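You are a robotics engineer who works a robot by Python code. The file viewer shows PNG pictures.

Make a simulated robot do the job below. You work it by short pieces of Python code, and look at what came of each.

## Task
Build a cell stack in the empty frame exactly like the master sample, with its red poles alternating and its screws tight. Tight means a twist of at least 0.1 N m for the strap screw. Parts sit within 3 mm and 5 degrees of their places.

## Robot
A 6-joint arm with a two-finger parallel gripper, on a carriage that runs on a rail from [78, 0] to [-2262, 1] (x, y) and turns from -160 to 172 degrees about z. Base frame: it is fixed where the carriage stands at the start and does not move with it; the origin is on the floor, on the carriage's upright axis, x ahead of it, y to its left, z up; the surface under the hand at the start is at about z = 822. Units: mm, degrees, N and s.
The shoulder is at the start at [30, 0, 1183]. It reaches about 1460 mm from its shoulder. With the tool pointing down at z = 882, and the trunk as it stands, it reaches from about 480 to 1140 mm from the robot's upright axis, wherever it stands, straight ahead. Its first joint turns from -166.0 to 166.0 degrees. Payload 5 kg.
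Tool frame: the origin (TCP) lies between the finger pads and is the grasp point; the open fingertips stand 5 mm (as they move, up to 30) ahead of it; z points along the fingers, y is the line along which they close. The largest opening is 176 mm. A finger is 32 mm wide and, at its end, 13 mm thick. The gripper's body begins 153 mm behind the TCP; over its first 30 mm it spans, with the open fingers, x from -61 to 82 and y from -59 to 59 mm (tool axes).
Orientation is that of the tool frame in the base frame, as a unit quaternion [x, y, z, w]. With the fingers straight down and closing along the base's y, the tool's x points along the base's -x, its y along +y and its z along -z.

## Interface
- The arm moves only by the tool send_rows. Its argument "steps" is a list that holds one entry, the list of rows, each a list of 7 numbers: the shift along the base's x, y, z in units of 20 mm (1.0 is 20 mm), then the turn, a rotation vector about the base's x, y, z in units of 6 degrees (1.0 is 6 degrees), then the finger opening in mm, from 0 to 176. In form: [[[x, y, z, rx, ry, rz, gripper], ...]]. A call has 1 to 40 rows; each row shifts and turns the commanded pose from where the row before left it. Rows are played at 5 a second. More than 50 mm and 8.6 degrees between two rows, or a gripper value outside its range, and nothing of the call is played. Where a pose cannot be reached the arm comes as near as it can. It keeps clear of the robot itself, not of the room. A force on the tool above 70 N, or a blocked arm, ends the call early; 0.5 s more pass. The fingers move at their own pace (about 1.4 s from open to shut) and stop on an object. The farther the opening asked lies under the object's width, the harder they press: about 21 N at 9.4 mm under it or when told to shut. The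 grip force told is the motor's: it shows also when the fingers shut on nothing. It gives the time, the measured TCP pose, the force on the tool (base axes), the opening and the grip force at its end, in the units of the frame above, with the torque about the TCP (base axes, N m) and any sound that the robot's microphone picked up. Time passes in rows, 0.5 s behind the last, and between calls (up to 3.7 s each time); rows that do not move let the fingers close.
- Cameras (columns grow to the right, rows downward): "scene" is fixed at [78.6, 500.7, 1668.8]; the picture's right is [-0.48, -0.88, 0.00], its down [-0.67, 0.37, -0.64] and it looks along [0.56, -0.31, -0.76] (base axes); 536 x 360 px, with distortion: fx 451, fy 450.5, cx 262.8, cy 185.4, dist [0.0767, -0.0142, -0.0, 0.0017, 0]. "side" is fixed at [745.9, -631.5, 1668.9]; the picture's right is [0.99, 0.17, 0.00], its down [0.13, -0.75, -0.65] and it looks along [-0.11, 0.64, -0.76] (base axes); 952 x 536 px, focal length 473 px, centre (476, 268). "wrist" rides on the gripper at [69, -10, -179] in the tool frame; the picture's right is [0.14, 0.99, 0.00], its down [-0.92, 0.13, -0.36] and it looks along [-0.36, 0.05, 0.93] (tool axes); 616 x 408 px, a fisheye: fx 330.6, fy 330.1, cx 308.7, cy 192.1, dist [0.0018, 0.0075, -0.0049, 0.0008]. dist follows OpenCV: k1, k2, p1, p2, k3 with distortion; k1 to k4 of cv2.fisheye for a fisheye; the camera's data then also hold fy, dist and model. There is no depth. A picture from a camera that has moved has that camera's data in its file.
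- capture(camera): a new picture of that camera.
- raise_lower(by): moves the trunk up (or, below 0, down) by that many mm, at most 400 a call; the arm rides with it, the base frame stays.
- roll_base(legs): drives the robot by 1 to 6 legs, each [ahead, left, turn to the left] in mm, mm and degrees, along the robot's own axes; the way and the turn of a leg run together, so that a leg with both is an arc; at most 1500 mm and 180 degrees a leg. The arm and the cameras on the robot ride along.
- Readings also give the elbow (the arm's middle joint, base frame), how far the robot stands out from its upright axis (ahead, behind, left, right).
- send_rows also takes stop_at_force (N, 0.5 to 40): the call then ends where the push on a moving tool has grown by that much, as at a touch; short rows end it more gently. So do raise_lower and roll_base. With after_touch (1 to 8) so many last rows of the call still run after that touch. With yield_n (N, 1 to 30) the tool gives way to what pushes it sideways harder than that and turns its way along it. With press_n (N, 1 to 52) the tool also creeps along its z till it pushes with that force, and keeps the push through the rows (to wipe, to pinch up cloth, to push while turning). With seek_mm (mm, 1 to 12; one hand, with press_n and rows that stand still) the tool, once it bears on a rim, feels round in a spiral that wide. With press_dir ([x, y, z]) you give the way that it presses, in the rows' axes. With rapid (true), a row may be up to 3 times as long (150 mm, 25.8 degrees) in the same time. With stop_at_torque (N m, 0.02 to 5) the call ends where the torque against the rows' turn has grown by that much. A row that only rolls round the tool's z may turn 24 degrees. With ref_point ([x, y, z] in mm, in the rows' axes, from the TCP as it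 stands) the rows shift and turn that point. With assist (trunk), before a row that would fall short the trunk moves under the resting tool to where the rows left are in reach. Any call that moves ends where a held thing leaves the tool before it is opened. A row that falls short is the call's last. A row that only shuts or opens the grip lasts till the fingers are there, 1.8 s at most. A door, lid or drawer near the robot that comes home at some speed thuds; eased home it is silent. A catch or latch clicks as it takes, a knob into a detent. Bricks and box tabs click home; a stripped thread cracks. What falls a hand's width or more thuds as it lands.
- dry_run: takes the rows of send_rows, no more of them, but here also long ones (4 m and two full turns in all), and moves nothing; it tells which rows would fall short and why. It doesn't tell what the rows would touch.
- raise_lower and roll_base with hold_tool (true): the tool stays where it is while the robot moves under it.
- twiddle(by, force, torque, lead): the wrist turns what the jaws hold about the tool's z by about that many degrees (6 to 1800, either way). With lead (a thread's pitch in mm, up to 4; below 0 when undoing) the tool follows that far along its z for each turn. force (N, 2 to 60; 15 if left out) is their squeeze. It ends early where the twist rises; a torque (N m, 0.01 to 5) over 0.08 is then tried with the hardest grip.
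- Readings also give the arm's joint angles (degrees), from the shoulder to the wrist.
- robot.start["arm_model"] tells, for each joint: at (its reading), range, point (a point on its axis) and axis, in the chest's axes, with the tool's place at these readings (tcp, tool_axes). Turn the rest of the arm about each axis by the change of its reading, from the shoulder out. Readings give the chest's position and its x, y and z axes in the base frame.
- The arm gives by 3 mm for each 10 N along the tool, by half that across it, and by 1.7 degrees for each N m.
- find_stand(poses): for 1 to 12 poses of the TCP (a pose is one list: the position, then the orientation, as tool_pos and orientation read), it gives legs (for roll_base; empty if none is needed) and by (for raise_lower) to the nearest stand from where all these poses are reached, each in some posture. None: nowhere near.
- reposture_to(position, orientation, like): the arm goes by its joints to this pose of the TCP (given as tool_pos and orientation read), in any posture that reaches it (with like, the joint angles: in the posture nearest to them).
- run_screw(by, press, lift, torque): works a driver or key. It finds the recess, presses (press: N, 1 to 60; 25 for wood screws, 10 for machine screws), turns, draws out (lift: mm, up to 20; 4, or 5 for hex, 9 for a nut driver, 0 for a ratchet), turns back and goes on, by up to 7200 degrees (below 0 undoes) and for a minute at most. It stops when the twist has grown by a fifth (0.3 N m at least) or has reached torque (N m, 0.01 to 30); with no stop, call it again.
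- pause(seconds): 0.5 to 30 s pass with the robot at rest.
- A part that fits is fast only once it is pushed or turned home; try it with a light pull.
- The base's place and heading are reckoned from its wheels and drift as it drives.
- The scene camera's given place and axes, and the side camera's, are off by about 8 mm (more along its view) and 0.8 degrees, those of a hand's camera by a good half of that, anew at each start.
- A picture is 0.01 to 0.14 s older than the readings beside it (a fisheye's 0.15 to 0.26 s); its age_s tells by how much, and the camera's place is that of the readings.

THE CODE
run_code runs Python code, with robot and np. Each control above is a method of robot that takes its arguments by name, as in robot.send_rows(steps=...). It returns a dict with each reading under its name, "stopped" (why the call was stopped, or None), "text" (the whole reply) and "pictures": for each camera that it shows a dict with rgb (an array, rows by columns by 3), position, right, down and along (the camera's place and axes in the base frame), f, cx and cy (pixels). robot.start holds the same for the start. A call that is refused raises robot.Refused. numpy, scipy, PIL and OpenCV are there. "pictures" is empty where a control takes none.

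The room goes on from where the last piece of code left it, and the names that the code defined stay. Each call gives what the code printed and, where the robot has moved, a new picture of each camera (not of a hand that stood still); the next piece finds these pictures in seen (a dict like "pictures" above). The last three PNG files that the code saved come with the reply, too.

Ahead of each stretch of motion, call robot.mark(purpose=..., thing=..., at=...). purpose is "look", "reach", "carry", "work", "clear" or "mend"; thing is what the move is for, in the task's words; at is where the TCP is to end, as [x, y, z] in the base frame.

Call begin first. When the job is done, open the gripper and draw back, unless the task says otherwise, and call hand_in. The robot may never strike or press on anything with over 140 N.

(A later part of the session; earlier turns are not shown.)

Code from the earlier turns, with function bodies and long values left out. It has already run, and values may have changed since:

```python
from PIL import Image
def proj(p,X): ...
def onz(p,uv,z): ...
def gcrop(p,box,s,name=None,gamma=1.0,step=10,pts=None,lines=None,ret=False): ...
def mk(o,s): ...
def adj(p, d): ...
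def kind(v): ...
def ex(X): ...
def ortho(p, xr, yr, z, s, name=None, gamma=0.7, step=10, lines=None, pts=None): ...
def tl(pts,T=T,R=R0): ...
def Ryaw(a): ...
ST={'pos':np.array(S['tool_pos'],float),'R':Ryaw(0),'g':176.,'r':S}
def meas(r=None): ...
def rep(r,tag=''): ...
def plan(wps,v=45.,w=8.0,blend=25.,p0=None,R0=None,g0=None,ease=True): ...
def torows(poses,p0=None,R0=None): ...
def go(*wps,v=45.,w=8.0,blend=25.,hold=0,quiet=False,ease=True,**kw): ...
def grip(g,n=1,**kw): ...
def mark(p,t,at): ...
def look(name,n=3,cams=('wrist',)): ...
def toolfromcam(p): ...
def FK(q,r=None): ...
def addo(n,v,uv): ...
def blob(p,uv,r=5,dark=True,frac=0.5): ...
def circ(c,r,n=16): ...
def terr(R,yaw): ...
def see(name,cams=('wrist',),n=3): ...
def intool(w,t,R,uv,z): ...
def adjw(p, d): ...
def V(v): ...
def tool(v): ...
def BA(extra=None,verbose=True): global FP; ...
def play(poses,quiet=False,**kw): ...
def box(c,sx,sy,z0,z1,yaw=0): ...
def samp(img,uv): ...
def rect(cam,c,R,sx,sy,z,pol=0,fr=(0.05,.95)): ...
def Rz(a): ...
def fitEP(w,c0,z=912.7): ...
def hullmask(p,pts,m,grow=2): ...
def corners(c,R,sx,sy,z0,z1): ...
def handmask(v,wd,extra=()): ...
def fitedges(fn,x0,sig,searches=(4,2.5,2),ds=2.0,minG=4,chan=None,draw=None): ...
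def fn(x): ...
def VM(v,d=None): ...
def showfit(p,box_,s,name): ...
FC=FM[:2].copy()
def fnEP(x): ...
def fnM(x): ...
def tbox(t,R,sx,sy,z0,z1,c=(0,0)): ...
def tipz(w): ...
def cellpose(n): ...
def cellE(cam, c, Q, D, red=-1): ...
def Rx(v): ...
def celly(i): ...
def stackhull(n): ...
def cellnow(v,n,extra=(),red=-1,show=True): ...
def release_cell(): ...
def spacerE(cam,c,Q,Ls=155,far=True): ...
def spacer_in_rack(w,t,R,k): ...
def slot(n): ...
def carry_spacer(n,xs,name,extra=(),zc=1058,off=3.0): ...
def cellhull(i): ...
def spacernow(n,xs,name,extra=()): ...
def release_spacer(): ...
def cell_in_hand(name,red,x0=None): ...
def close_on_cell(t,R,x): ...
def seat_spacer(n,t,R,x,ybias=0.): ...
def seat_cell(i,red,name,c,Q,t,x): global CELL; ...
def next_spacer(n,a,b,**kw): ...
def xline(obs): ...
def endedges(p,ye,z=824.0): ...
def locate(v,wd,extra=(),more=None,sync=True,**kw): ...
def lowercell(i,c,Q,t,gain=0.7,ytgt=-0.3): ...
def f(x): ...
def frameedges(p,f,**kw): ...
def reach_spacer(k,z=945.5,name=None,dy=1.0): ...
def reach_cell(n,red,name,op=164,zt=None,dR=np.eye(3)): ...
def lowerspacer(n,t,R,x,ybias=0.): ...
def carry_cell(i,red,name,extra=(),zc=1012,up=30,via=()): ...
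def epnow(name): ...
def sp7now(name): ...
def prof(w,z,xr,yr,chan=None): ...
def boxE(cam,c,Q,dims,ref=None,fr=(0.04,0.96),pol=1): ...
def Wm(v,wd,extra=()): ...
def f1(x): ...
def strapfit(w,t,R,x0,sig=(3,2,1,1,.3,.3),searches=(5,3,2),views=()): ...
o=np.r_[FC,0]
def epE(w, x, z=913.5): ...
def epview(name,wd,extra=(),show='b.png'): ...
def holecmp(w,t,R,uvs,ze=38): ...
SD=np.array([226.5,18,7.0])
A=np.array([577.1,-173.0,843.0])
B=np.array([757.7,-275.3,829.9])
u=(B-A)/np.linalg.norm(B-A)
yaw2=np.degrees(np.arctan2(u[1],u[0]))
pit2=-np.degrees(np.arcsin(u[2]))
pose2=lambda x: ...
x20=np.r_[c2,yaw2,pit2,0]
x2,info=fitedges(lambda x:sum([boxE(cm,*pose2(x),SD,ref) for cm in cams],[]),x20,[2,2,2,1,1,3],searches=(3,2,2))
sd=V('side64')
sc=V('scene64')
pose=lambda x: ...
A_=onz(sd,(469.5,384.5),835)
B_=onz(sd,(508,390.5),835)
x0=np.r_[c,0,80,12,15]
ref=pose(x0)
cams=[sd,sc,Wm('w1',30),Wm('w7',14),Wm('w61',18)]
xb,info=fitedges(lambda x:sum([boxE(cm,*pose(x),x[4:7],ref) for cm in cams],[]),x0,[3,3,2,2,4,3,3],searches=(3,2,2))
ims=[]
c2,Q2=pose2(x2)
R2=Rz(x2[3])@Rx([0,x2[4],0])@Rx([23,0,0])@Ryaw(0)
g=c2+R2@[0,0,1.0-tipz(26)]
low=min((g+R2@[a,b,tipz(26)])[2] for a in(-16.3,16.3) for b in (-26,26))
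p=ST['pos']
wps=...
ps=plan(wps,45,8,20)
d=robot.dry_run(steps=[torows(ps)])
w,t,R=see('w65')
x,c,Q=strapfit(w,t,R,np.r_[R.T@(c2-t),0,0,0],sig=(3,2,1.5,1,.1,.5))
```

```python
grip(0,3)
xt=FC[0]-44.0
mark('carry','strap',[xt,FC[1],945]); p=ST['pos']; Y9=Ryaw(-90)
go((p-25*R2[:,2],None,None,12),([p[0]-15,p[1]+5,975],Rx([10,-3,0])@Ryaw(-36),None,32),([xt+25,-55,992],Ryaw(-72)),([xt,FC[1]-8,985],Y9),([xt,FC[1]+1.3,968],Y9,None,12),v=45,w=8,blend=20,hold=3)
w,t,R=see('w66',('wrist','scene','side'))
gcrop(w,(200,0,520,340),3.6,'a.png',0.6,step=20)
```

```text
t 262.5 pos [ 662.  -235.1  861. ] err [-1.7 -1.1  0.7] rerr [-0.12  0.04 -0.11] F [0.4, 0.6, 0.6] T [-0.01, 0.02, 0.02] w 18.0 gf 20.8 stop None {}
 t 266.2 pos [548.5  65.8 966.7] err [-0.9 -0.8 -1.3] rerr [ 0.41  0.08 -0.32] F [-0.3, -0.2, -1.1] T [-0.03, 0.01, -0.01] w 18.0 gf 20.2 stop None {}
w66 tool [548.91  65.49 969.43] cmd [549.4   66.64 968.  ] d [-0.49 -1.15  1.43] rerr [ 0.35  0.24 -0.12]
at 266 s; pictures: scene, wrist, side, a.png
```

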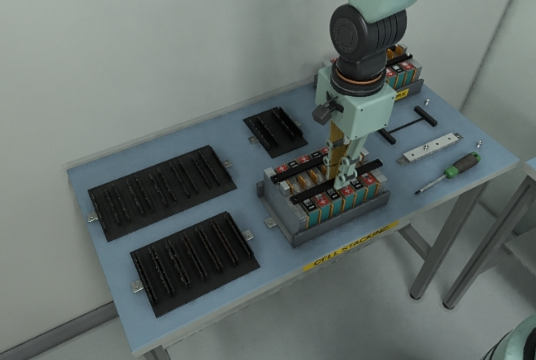

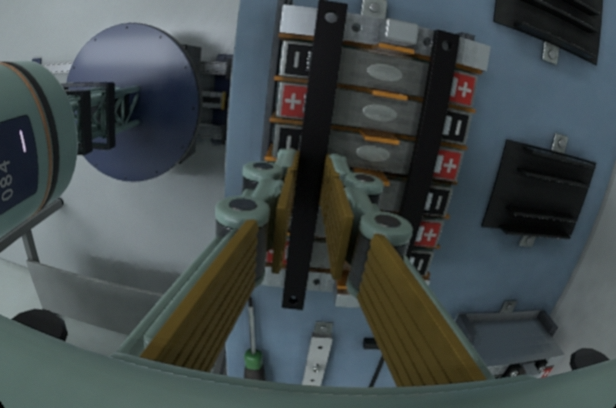

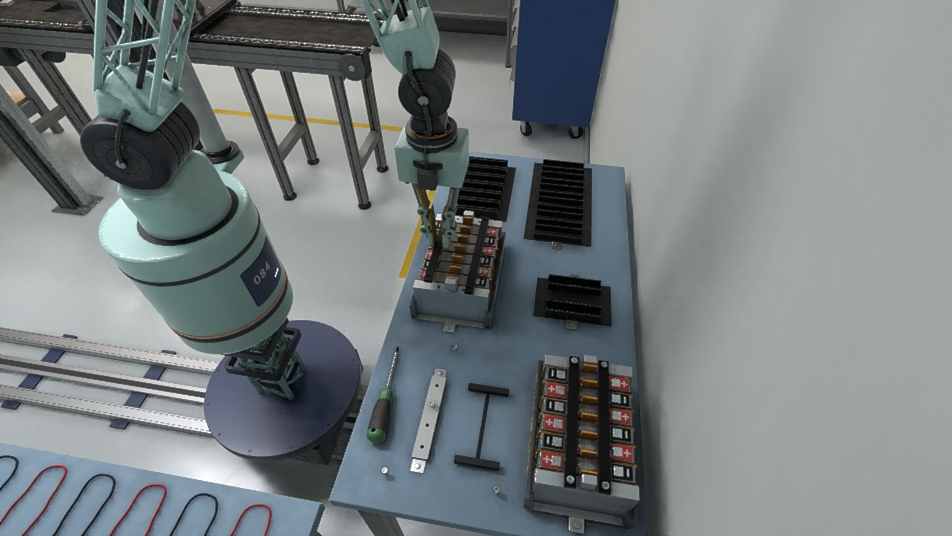

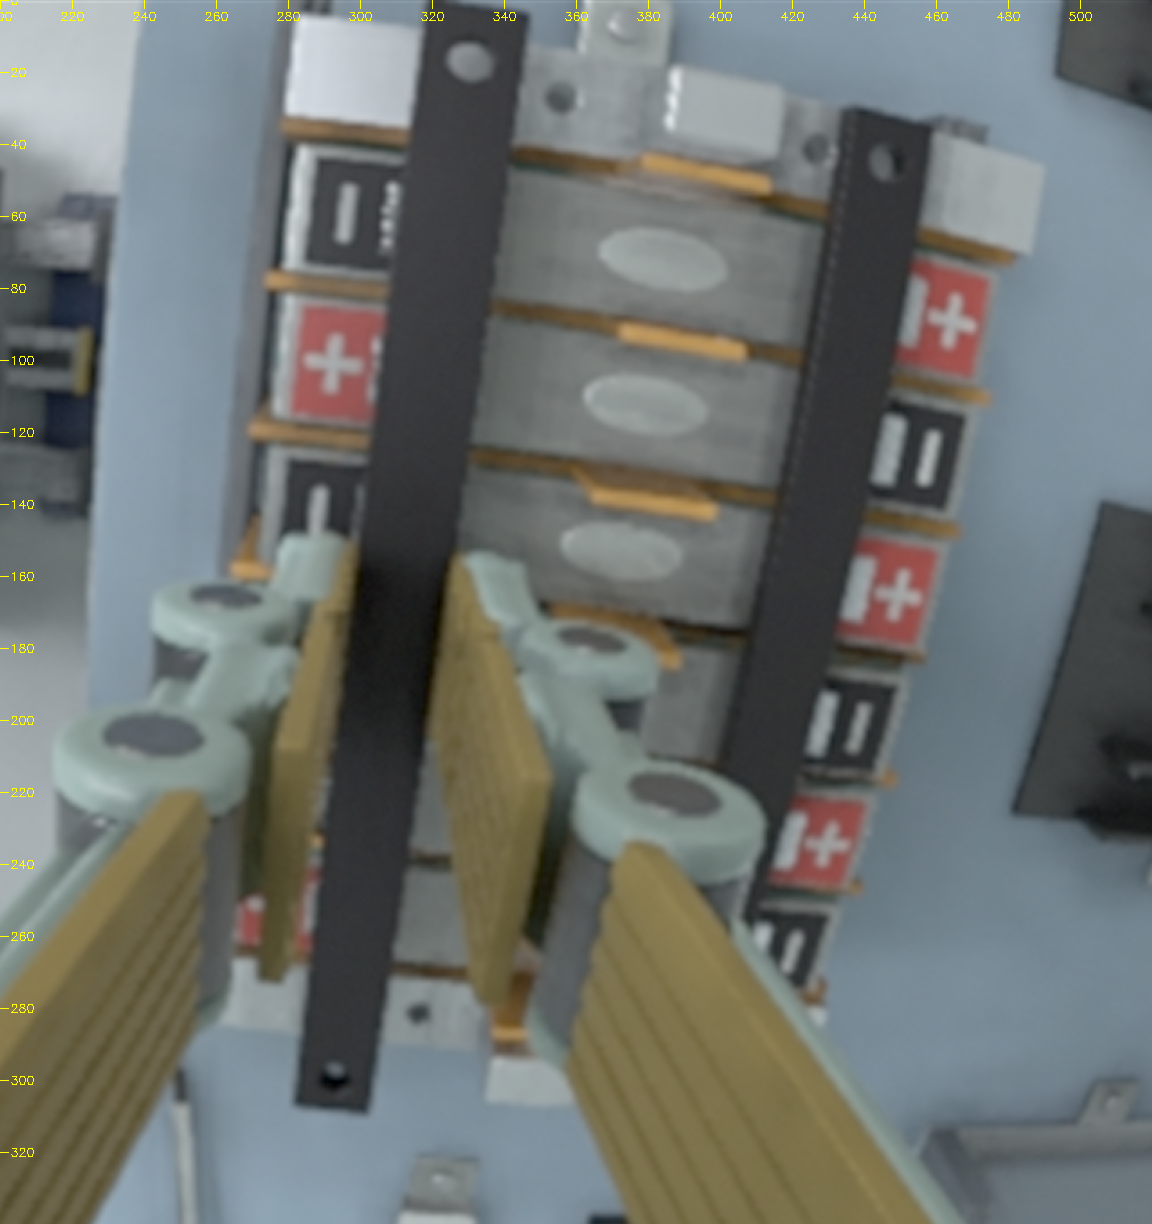

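```python
ZE=912.3
def wpt(w,uv,z): return (onz(w,uv,z)-o).round(2)
for uv,r_ in (((355.6,27),4),((316.2,281.5),3),((426.8,41.5),4)):
    q=blob(w,uv,r_); print('EP hole',np.round(q,1),wpt(w,q,ZE))
for zt in (25,25.5,26):
    a=intool(w,t,R,(330.6,17.0),zt); b=intool(w,t,R,(293,298.8),zt); e1=intool(w,t,R,(292,307.8),zt); e0=intool(w,t,R,(340,2.7),zt)
    print('strap',zt,a.round(2),b.round(2),e0.round(2),e1.round(2),(t+R@a-o).round(2),(t+R@b-o).round(2))
print('strap1 hole',wpt(w,(446.3,45),920))
```

```text
EP hole [355.   28.1] [-25.59 102.84 912.3 ]
EP hole [316.2 281.4] [ -25.37 -105.55  912.3 ]
EP hole [426.1  41.5] [ 27.02 103.37 912.3 ]
strap 25 [102.33  -0.35  25.  ] [-102.38   -0.09   25.  ] [112.21   4.05  25.  ] [-112.16    0.07   25.  ] [-44.73 102.63 945.07] [ -44.9  -102.08  943.8 ]
strap 25.5 [102.41  -0.33  25.5 ] [-102.8    -0.07   25.5 ] [112.32   4.08  25.5 ] [-112.6    0.1   25.5] [-44.71 102.72 944.57] [ -44.88 -102.5   943.3 ]
strap 26 [102.49  -0.31  26.  ] [-103.22   -0.05   26.  ] [112.42   4.12  26.  ] [-113.05    0.12   26.  ] [-44.69 102.8  944.07] [ -44.86 -102.91  942.8 ]
strap1 hole [ 40.01 103.35 920.  ]
at 266 s; pictures: none, as the robot has not moved
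```

```python
p=ST['pos']+[0.5,0,0]
r=go(([p[0],p[1],950],None,None,5),([p[0],p[1],940],None,None,2),blend=1,ease=False,stop_at_force=3)
w,t,R=see('w67')
gcrop(w,(260,0,480,330),3.6,'a.png',0.6,step=20)
```

```text
t 268.1 pos [548.9  65.4 947.7] err [-1.  -1.2 -1. ] rerr [ 0.24  0.24 -0.16] F [-0.6, -0.1, 2.5] T [0.16, 0.01, 0.06] w 18.0 gf 20.2 stop stopped in row 7: the force on the tool changed by as much as was asked; the commanded pose now lies on the row's line, as far along as the tool got {}
w67 tool [549.62  65.73 948.55] cmd [549.9   66.64 948.7 ] d [-0.28 -0.91 -0.15] rerr [ 0.34  0.27 -0.11]
at 268 s; pictures: scene, wrist, side, a.png
```

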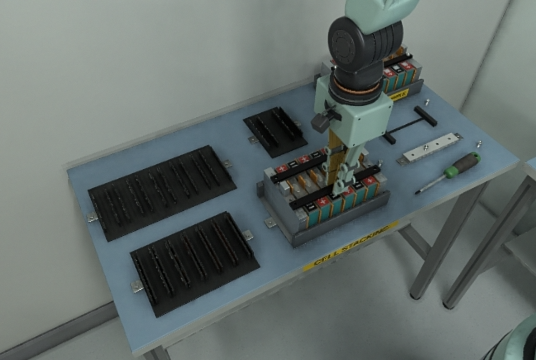

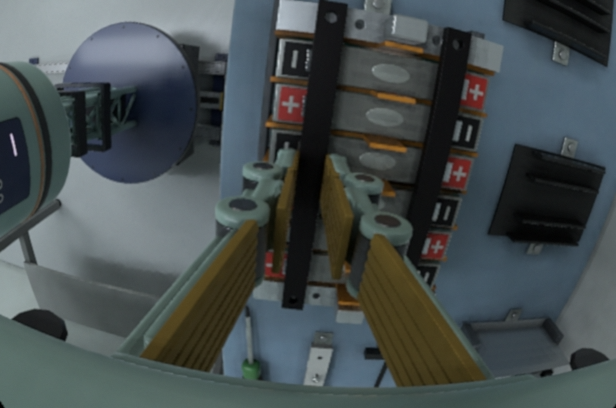

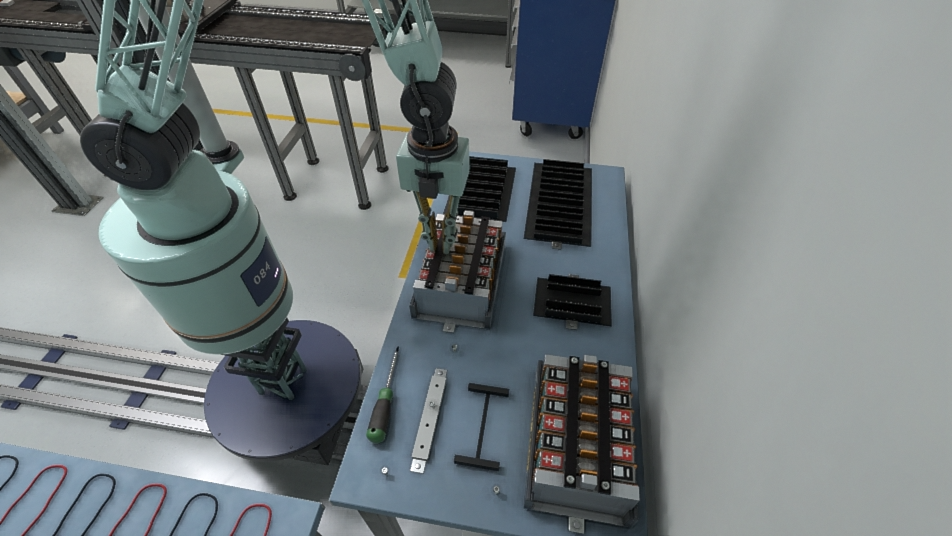

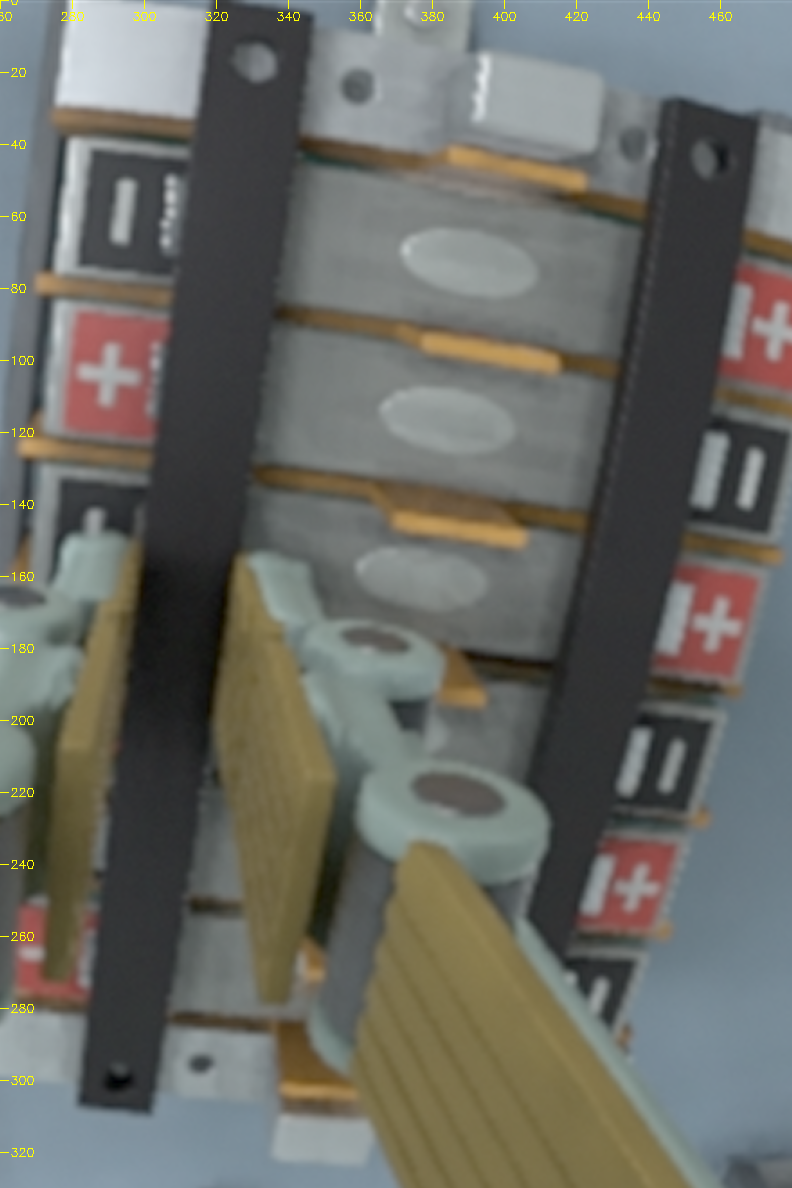

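```python
for uv,r_ in (((359.3,24),4),((315.8,295.3),3)):
    q=blob(w,uv,r_); print('EP hole',np.round(q,1),wpt(w,q,ZE+.5))
for zt in (25.5,26.5):
    a=intool(w,t,R,(330.8,17.4),zt); b=intool(w,t,R,(293,299.2),zt); print('strap',zt,(t+R@a-o).round(2),(t+R@b-o).round(2))
mark('clear','strap',ST['pos']+[0,0,25]); grip(22,2)
w,t,R=see('w68')
gcrop(w,(260,0,480,330),3.6,'a.png',0.6,step=20)
```

```text
EP hole [358.1  24.7] [-25.69 102.45 912.8 ]
EP hole [315.7 295.4] [ -25.6  -104.13  912.8 ]
strap 25.5 [-43.87 102.72 923.65] [ -44.13 -102.68  922.45]
strap 26.5 [-43.83 102.89 922.65] [ -44.09 -103.52  921.44]
 t 268.9 pos [549.   65.4 947.7] err [-0.9 -1.2 -1. ] rerr [ 0.16  0.16 -0.16] F [0.0, 0.4, 0.0] T [0.01, -0.04, 0.02] w 22.6 gf 0.0 stop None {}
w68 tool [549.68  65.72 948.55] cmd [549.9   66.64 948.7 ] d [-0.22 -0.92 -0.15] rerr [ 0.33  0.28 -0.11]
at 269 s; pictures: scene, wrist, side, a.png
```

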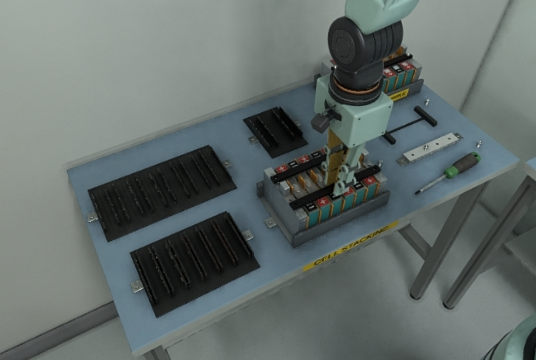

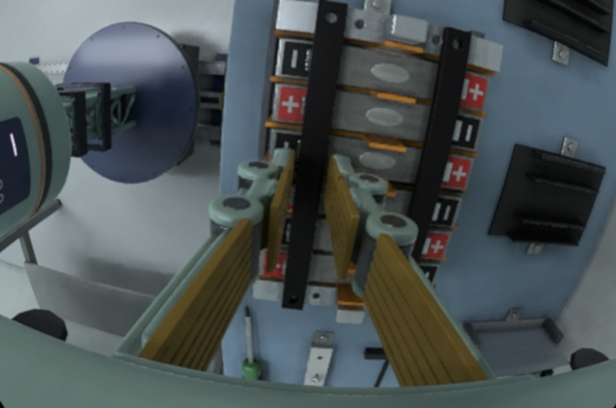

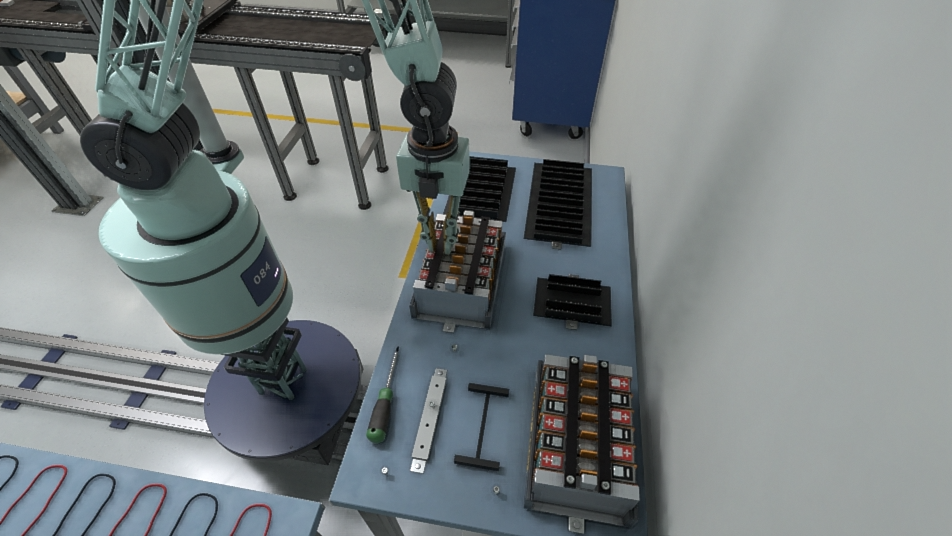

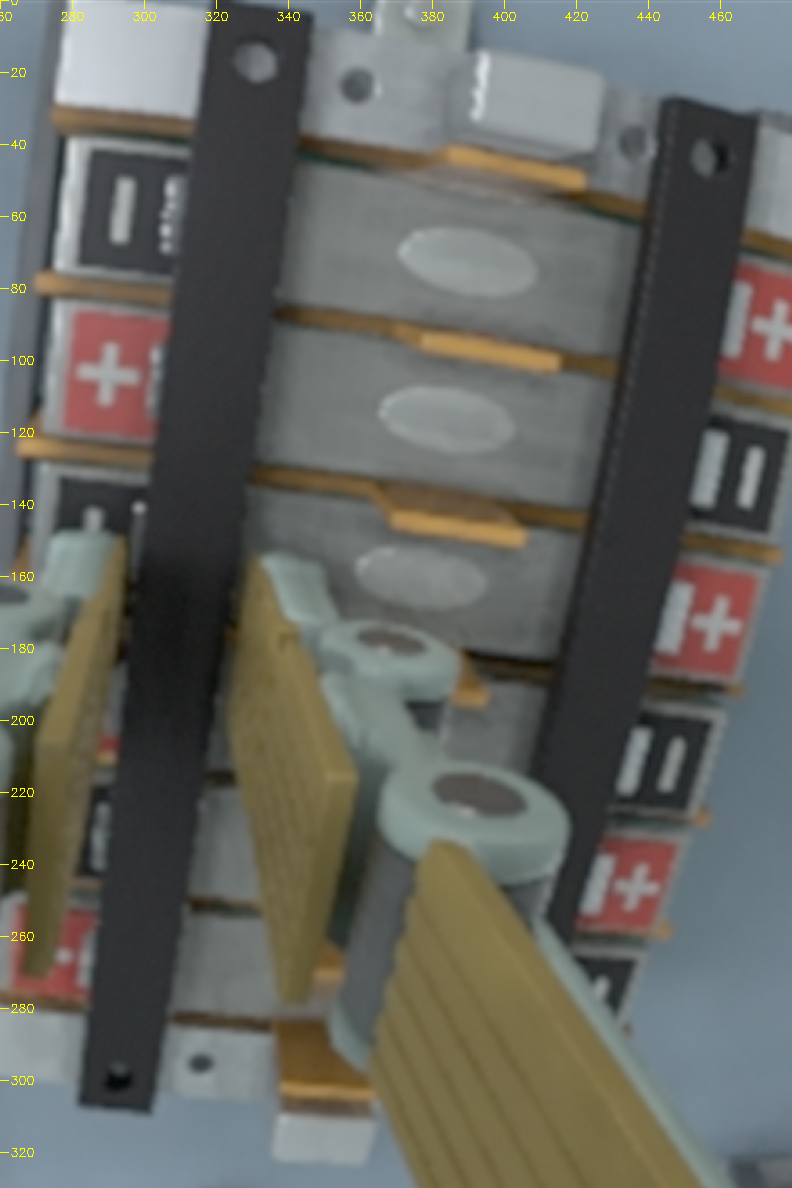

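```python
ZT=917.2
g=np.array([FC[0]+0.3,FC[1]+0.8,ZT+tipz(116)]); mark('reach','straps',g); p=ST['pos']
Y9b=Rx([-0.2,-0.15,0])@Ryaw(-89.9)
ps=[(p+[-0.5,0,8],Y9,22),(p+[-0.5,0,19],Y9,22),(p+[3,0,23],Y9,22),(p+[14,0,23],Y9b,70),(p+[28,0,22],Y9b,116),(p+[40,0,18],Y9b,116),([g[0],g[1],958],Y9b,116),([g[0],g[1],949],Y9b,116),(g+[0,0,3],Y9b,116)]+[(g,Y9b,116)]*4
ps=[(np.array(a,float),b,c_) for a,b,c_ in ps]
play(ps)
w,t,R=see('w69')
gcrop(w,(200,0,440,330),3.6,'a.png',0.6,step=20)
```

```text
t 271.6 pos [593.5  66.3 939.4] err [-0.2  0.2 -0.9] rerr [-0.12  0.47 -0.26] F [-0.7, -0.2, 0.1] T [0.02, -0.01, 0.03] w 115.8 gf 0.0 stop None {}
w69 tool [593.63  64.56 940.96] cmd [593.7   66.14 940.32] d [-0.07 -1.58  0.64] rerr [ 0.03  0.42 -0.21]
at 272 s; pictures: scene, wrist, side, a.png
```

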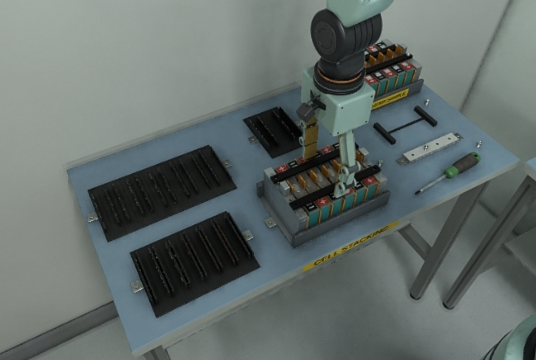

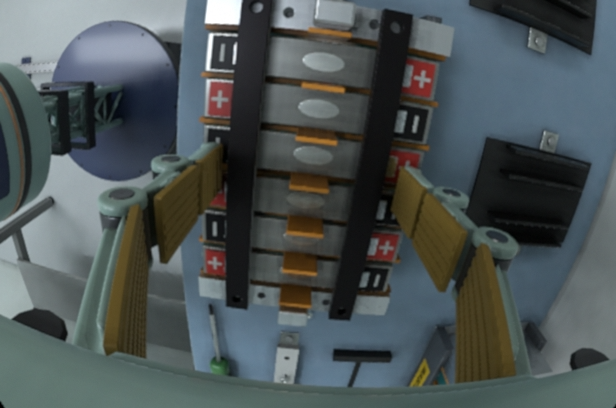

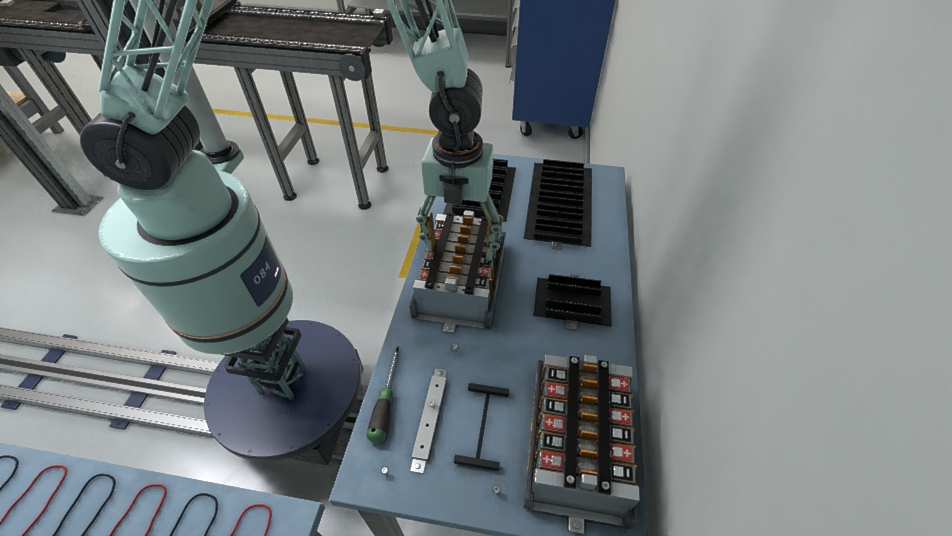

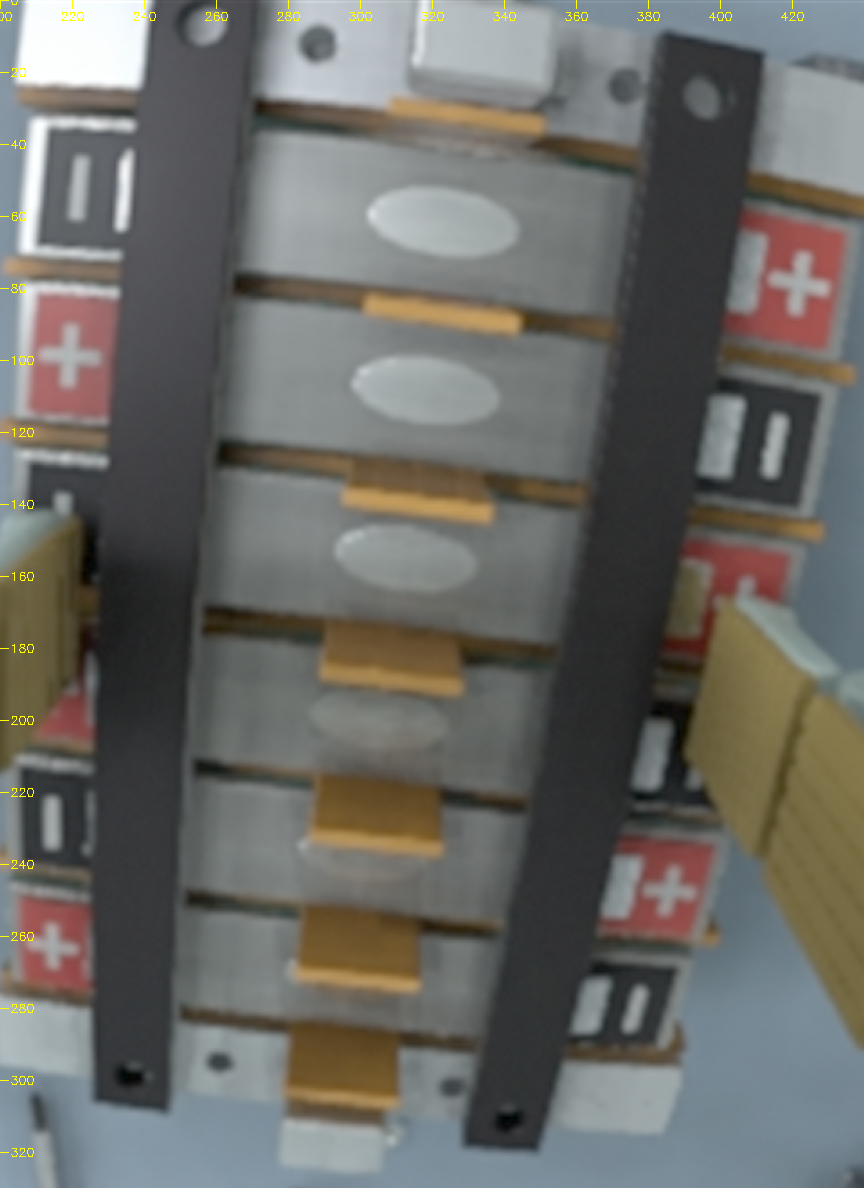

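```python
def circfit(w,uv,z,rad,pol=1,sr=2.5):
    c0=onz(w,uv,z); N=14
    def fn(x):
        a=np.linspace(0,2*np.pi,N+1); P_=np.c_[x[0]+x[2]*np.cos(a),x[1]+x[2]*np.sin(a),np.full(N+1,z)]; E=[]
        for i in range(N):
            A,B=P_[i],P_[i+1]; out=(A+B)/2-np.r_[x[:2],z]; sg=np.cross(B-A,out)@(A-w['position']); E.append((w,A,B,(-1 if sg>0 else 1)*pol))
        return E
    x,info=fitedges(fn,np.r_[c0[:2],rad],[1.5,1.5,.3],searches=(sr,2),ds=1,minG=3); return x
w['mask']=None
ZE=912.8; H={}
for k,uv in (('nl',(288,12)),('nr',(373.5,23.8)),('fl',(260.8,294.8)),('fr',(325.6,301.6))):
    x=circfit(w,uv,ZE,3.0); H[k]=np.r_[x[:2],ZE]; print(k,(H[k]-o).round(2),'r',x[2].round(2),'tool',(R.T@(H[k]-t)).round(2))
def strapW(w,x0,yr=(-1,1),sig=(2,2,.3,.5,.1,.1),searches=(4,2.5,2),show=None):
    pose=lambda x:(o+x[:3],Rz(90+x[3])@Rx([x[4],x[5],0])); ref=pose(np.array(x0,float))
    x,info=fitedges(lambda x:boxE(w,*pose(x),SD,ref),x0,sig,searches=searches,ds=1.5)
    c,Q=pose(x); print('strap',x.round(2),'holes',(c+Q@[103.3,0,0]-o).round(2)[:2],(c+Q@[-103.3,0,0]-o).round(2)[:2],info); return x
SD=np.array([226.3,18,8.0])
w['mask']=handmask('w69',116)
xl=strapW(w,[-44,0,918.5,0,0,0],sig=(2,2,1,.5,3,.1)); xr=strapW(w,[39.5,0,917.5,0,0,0],sig=(2,2,1,.5,5,.1)); w['mask']=None
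for uv,z in (((255.7,6),922.5),((235.8,298.4),922.5),((396,27),921.5),((341.3,310),921.5)): print(wpt(w,uv,z))
print('tool',(t-o).round(2),terr(R,-90))
```

```text
nl [-25.69 101.87 912.8 ] r 3.31 tool [102.68 -25.99  27.98]
nr [ 26.71 102.04 912.8 ] r 3.14 tool [102.95  26.41  27.74]
fl [ -26.04 -106.12  912.8 ] r 2.89 tool [-105.32  -25.94   28.58]
fr [  26.28 -106.19  912.8 ] r 2.82 tool [-105.28   26.39   28.34]
strap [-44.82  -2.57 917.9   -0.13  12.88  -0.07] holes [-44.58 100.73] [ -45.06 -105.87] [(164, -0.04), (162, 0.11), (13, 0.03), (0, None), (3, 0.07), (0, None)]
strap [ 38.36  -0.6  920.12  -0.01  -8.36  -0.05] holes [ 38.37 102.7 ] [  38.35 -103.9 ] [(158, -0.04), (177, 0.04), (13, -0.52), (18, 0.07), (3, -0.36), (0, None)]
[-44.2  102.51 922.5 ]
[ -44.85 -104.96  922.5 ]
[ 38.78 101.36 921.5 ]
[  38.77 -105.99  921.5 ]
tool [  0.23  -0.78 940.96] [-0.17  0.27 -0.11]
at 272 s; pictures: none, as the robot has not moved
```

```python
mark('work','straps',[FC[0],FC[1],ZT+tipz(70)])
p=ST['pos']; ws=[116,110,104,98,92,86,80,74.5,74.5,74.5]
ps=[(np.array([p[0],p[1],ZT+0.2+tipz(ws[min(i+1,len(ws)-1)])]),ST['R'],ws[i]) for i in range(len(ws))]
play(ps)
w,t,R=see('w70')
gcrop(w,(200,0,440,330),3.6,'a.png',0.6,step=20)
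```

```text
t 274.8 pos [592.3  64.8 944.8] err [-1.4 -1.3 -1.2] rerr [-0.04  0.39 -0.26] F [0.0, -0.2, 0.6] T [0.0, -0.01, -0.01] w 73.8 gf 0.0 stop None {}
w70 tool [593.55  65.63 945.99] cmd [593.7   66.14 946.  ] d [-0.15 -0.51 -0.  ] rerr [-0.07  0.38 -0.21]
at 275 s; pictures: scene, wrist, side, a.png
```

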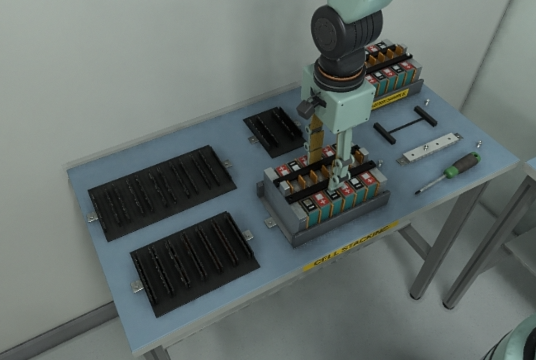

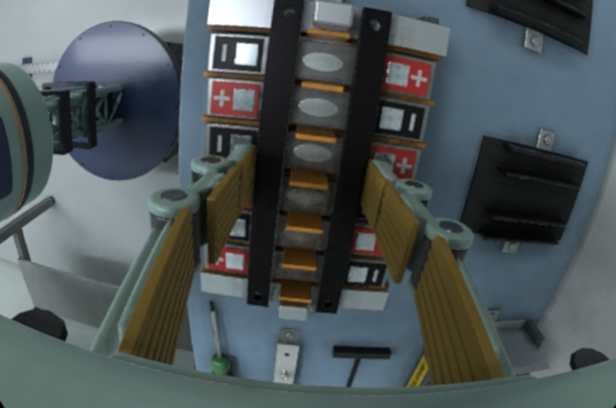

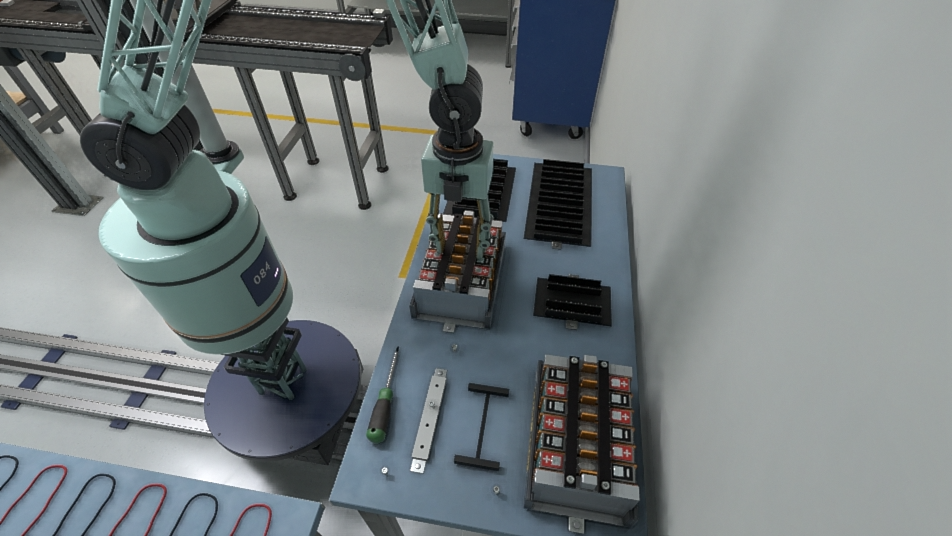

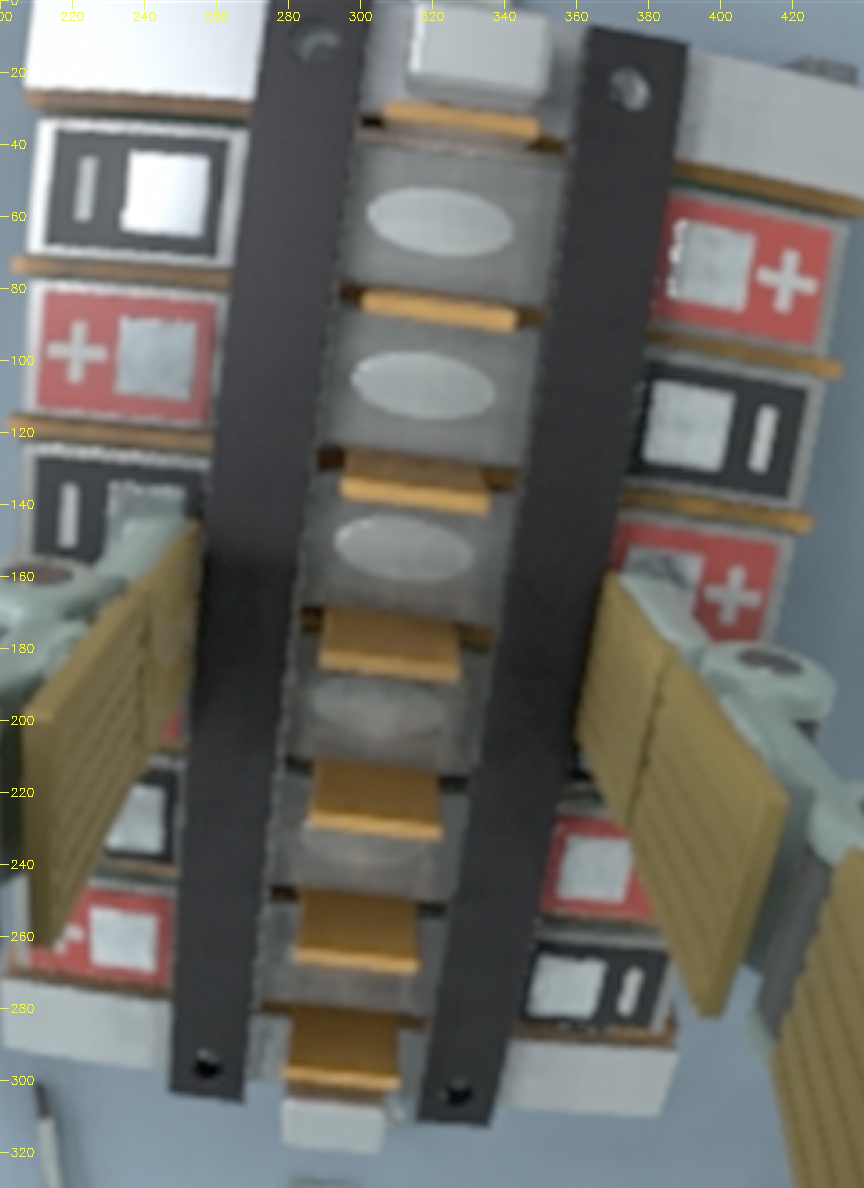

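```python
def stackE(w,x):
    # x: dx1,dy1,yaw1,dx2,dy2,yaw2,z
    E=[]
    for k,s in ((0,-1),(3,1)):
        c=np.array([FC[0]+x[k],FC[1]+s*103.5+x[k+1],x[6]]); Q=Rz(x[k+2]); P_=lambda a,b:c+Q@[a,b,0]
        def ed(A,B,out):
            sg=np.cross(B-A,np.array(out,float))@(A-w['position']); E.append((w,A,B,1 if sg>0 else -1))
        for e in (-1,1):
            ed(P_(e*78,-8),P_(e*78,8),[e,0,0])
            for f in (-1,1): ed(P_(e*(xin),f*10),P_(e*75,f*10),[0,f,0])
    return E
def holesnow(name,wd,xin_=42,zs=0.6,show='b.png',box_=(180,0,460,330),extra=()):
    global xin; xin=xin_
    w=V(name); w['mask']=handmask(name,wd,extra)
    x,info=fitedges(lambda x:stackE(w,x),np.r_[np.zeros(6),913],[2,2,.4,2,2,.4,zs],searches=(4,2.5,2),ds=1.2)
    if show: showfit(w,box_,3.4,show)
    Hs={}
    for nm,k,s in (('f',0,-1),('n',3,1)):
        for e,lr in ((-1,'l'),(1,'r')): Hs[nm+lr]=np.array([x[k],s*103.5+x[k+1],0])+Rz(x[k+2])@[e*26,0,0]
    print(name,'EPs',x.round(2),[i[0] for i in info]); print({k:v[:2].round(2).tolist() for k,v in Hs.items()})
    return w,x,Hs
_=holesnow('w69',116,56,1.5,None)
w,xe,Hs=holesnow('w70',74,42,1.5)
xl=strapW(w,[-28,-1,xe[6]+4,0,0,0],sig=(2,2,.2,.5,.1,.1)); xr=strapW(w,[28,-1,xe[6]+4,0,0,0],sig=(2,2,.2,.5,.1,.1))
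gcrop(w,(270,0,395,45),11,'a.png',0.45,step=10); gcrop(w,(240,280,345,320),13,'c.png',0.45,step=10)
```

```text
w69 EPs [  0.16  -1.54   0.01   0.76  -1.91   0.05 914.05] [0, 7, 14, 12, 18, 18, 13, 24, 0, 19, 23, 23]
{'fl': [-25.84, -105.05], 'fr': [26.16, -105.04], 'nl': [-25.24, 101.57], 'nr': [26.76, 101.61]}
w70 EPs [  0.    -0.73  -0.02   0.31  -0.84   0.08 912.85] [0, 2, 4, 0, 30, 29, 14, 42, 0, 19, 40, 40]
{'fl': [-26.0, -104.23], 'fr': [26.0, -104.24], 'nl': [-25.69, 102.62], 'nr': [26.31, 102.7]}
strap [-27.97  -1.31 916.39  -0.88   0.14   0.07] holes [-26.38 101.98] [ -29.55 -104.6 ] [(170, -0.35), (110, 1.07), (13, 0.01), (0, None), (3, -0.64), (0, None)]
strap [ 28.25   0.79 917.08   0.5   -0.02   0.14] holes [ 27.34 104.09] [  29.15 -102.5 ] [(80, -0.38), (169, 0.05), (13, -1.27), (17, 0.12), (3, 1.28), (2, 0.62)]
at 275 s; pictures: b.png, a.png, c.png
```

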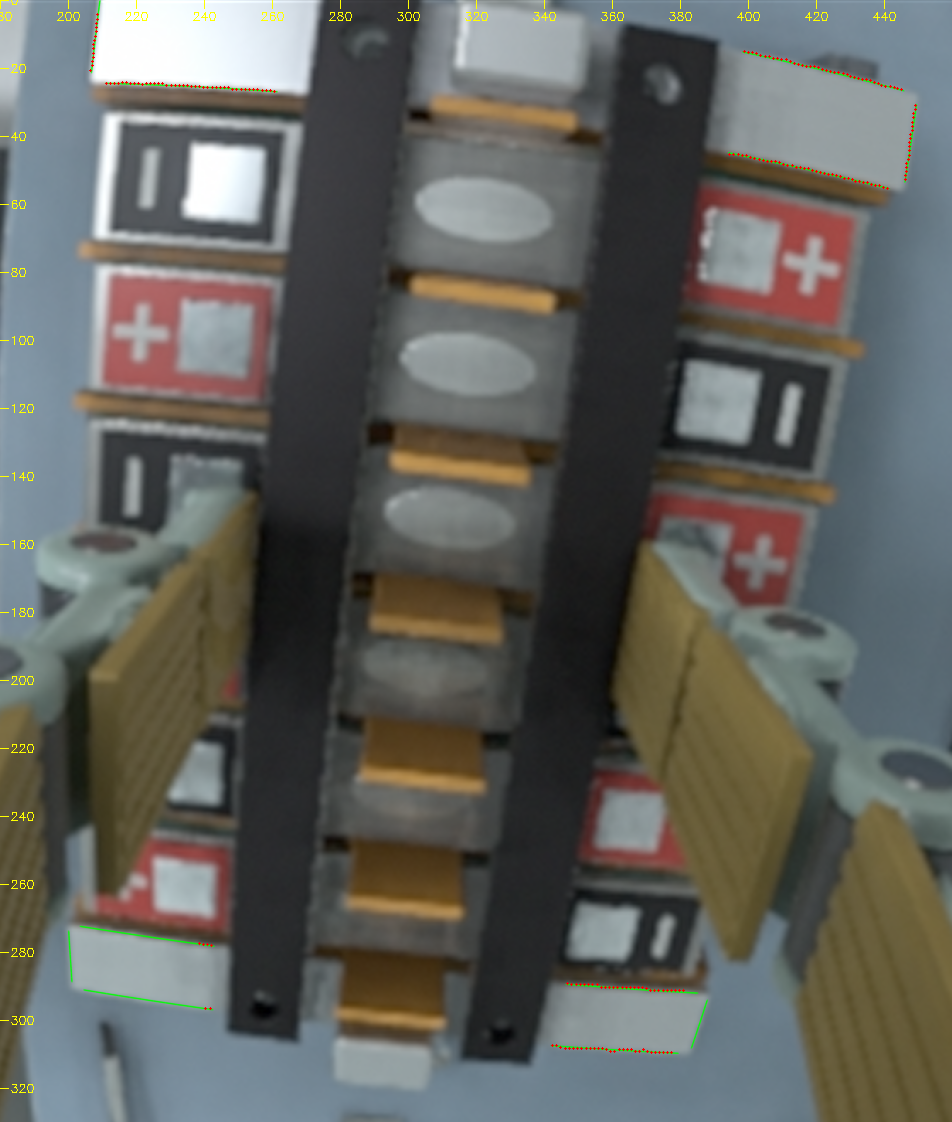

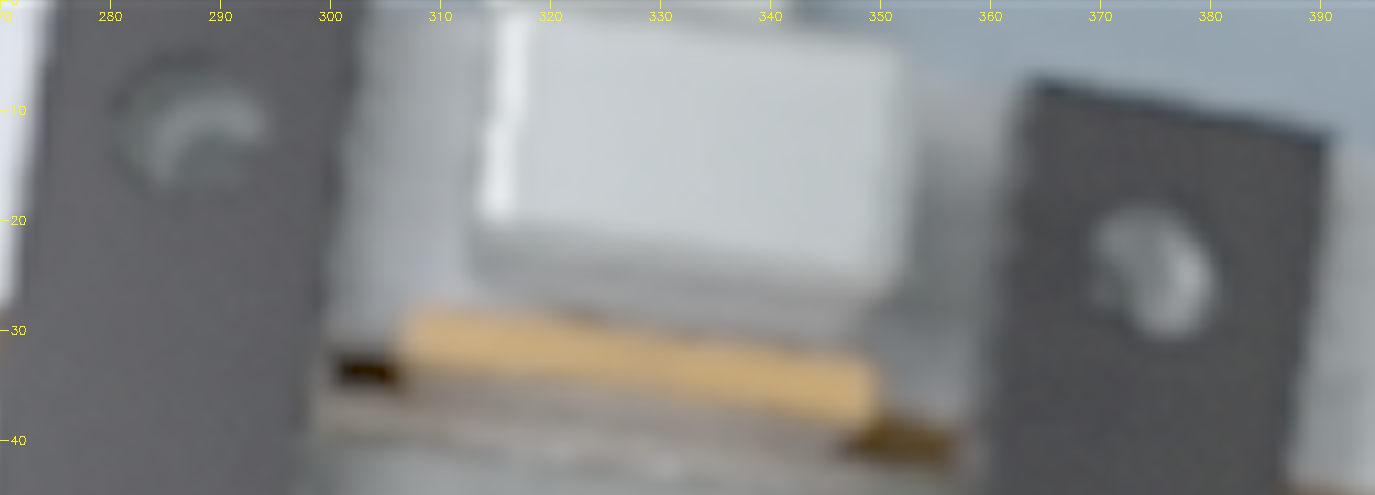

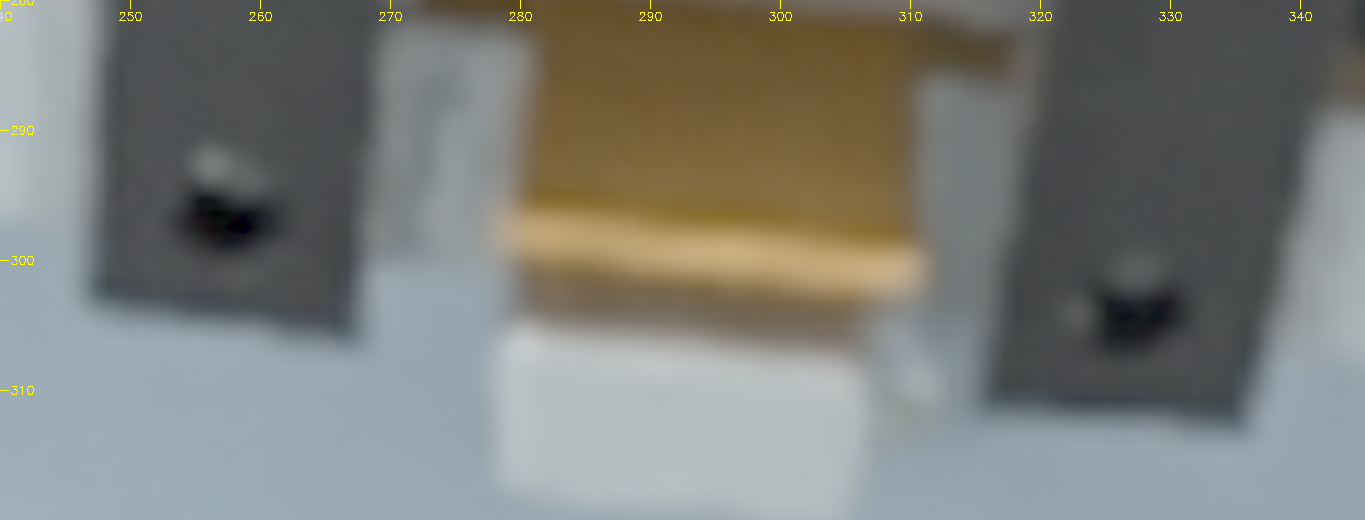

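```python
for z in (919,920,921):
    print(z,'R near corners',wpt(w,(362.9,6.8),z)[:2],wpt(w,(391.2,12.0),z)[:2],'far',wpt(w,(315.5,311.2),z)[:2],wpt(w,(336,312.9),z)[:2],'holes',wpt(w,(375.0,24.6),z)[:2],wpt(w,(327.3,303.2),z)[:2])
    print('    L near edges',wpt(w,(273.6,10),z)[:2],wpt(w,(302,12),z)[:2],'far',wpt(w,(246.8,303.2),z)[:2],wpt(w,(267.6,306),z)[:2],'holes',wpt(w,(287.6,11.2),z)[:2],wpt(w,(257.3,295.3),z)[:2])
for k,v in Hs.items(): print(k,proj(w,o+v+[0,0,xe[6]]).round(1))
```

```text
919 R near corners [ 18.45 112.42] [ 36.18 112.55] far [  19.57 -115.51] [  36.74 -115.55] holes [ 27.27 102.49] [  27.85 -105.54]
    L near edges [-34.59 103.21] [-17.43 103.65] far [ -37.31 -115.23] [ -20.03 -115.34] holes [-26.08 103.23] [ -28.95 -105.07]
920 R near corners [ 18.32 112.22] [ 35.96 112.34] far [  19.44 -114.61] [  36.52 -114.64] holes [ 27.1  102.33] [  27.68 -104.69]
    L near edges [-34.46 103.05] [-17.38 103.49] far [ -37.17 -114.33] [ -19.97 -114.44] holes [-25.99 103.07] [ -28.85 -104.21]
921 R near corners [ 18.19 112.01] [ 35.75 112.14] far [  19.3 -113.7] [  36.3  -113.74] holes [ 26.92 102.18] [  27.5  -103.83]
    L near edges [-34.33 102.89] [-17.34 103.33] far [ -37.03 -113.43] [ -19.91 -113.54] holes [-25.91 102.91] [ -28.74 -103.36]
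fl [261.9 290.3]
fr [325. 297.]
nl [288.8  13.8]
nr [371.7  25.2]
at 275 s; pictures: none, as the robot has not moved
```

```python
p=ST['pos']; 
ps=[(p+[0,-1,0],ST['R'],79),(p+[0,-10,0],ST['R'],79),(p+[0,-24,0],ST['R'],79),(p+[0,-35,0],ST['R'],79),(p+[0,-40,0],ST['R'],79)]; ps+=[ps[-1]]*3
play(ps)
w,t,R=see('w71')
w,xe,Hs=holesnow('w71',79,42,1.0)
print('tool tip',(t+R@[0,0,28.3]-o).round(2),terr(R,-90))
gcrop(w,(230,245,355,300),12,'c.png',0.45,step=10)
```

```text
t 276.8 pos [592.4  26.1 945.4] err [-1.3 -0.  -0.6] rerr [-0.04  0.39 -0.26] F [0.3, -0.4, 0.6] T [-0.01, 0.0, -0.04] w 78.9 gf 0.1 stop None {}
w71 tool [592.67  26.08 946.73] cmd [593.7   26.14 946.  ] d [-1.03 -0.06  0.74] rerr [ 0.04  0.53 -0.22]
w71 EPs [ -0.     0.04   0.11   0.     0.     0.   914.1 ] [0, 11, 8, 0, 23, 13, 0, 0, 0, 0, 0, 0]
{'fl': [-26.0, -103.51], 'fr': [26.0, -103.41], 'nl': [-26.0, 103.5], 'nr': [26.0, 103.5]}
tool tip [ -0.91 -39.34 918.43] [-0.16  0.38 -0.12]
at 277 s; pictures: scene, wrist, side, b.png, c.png
```

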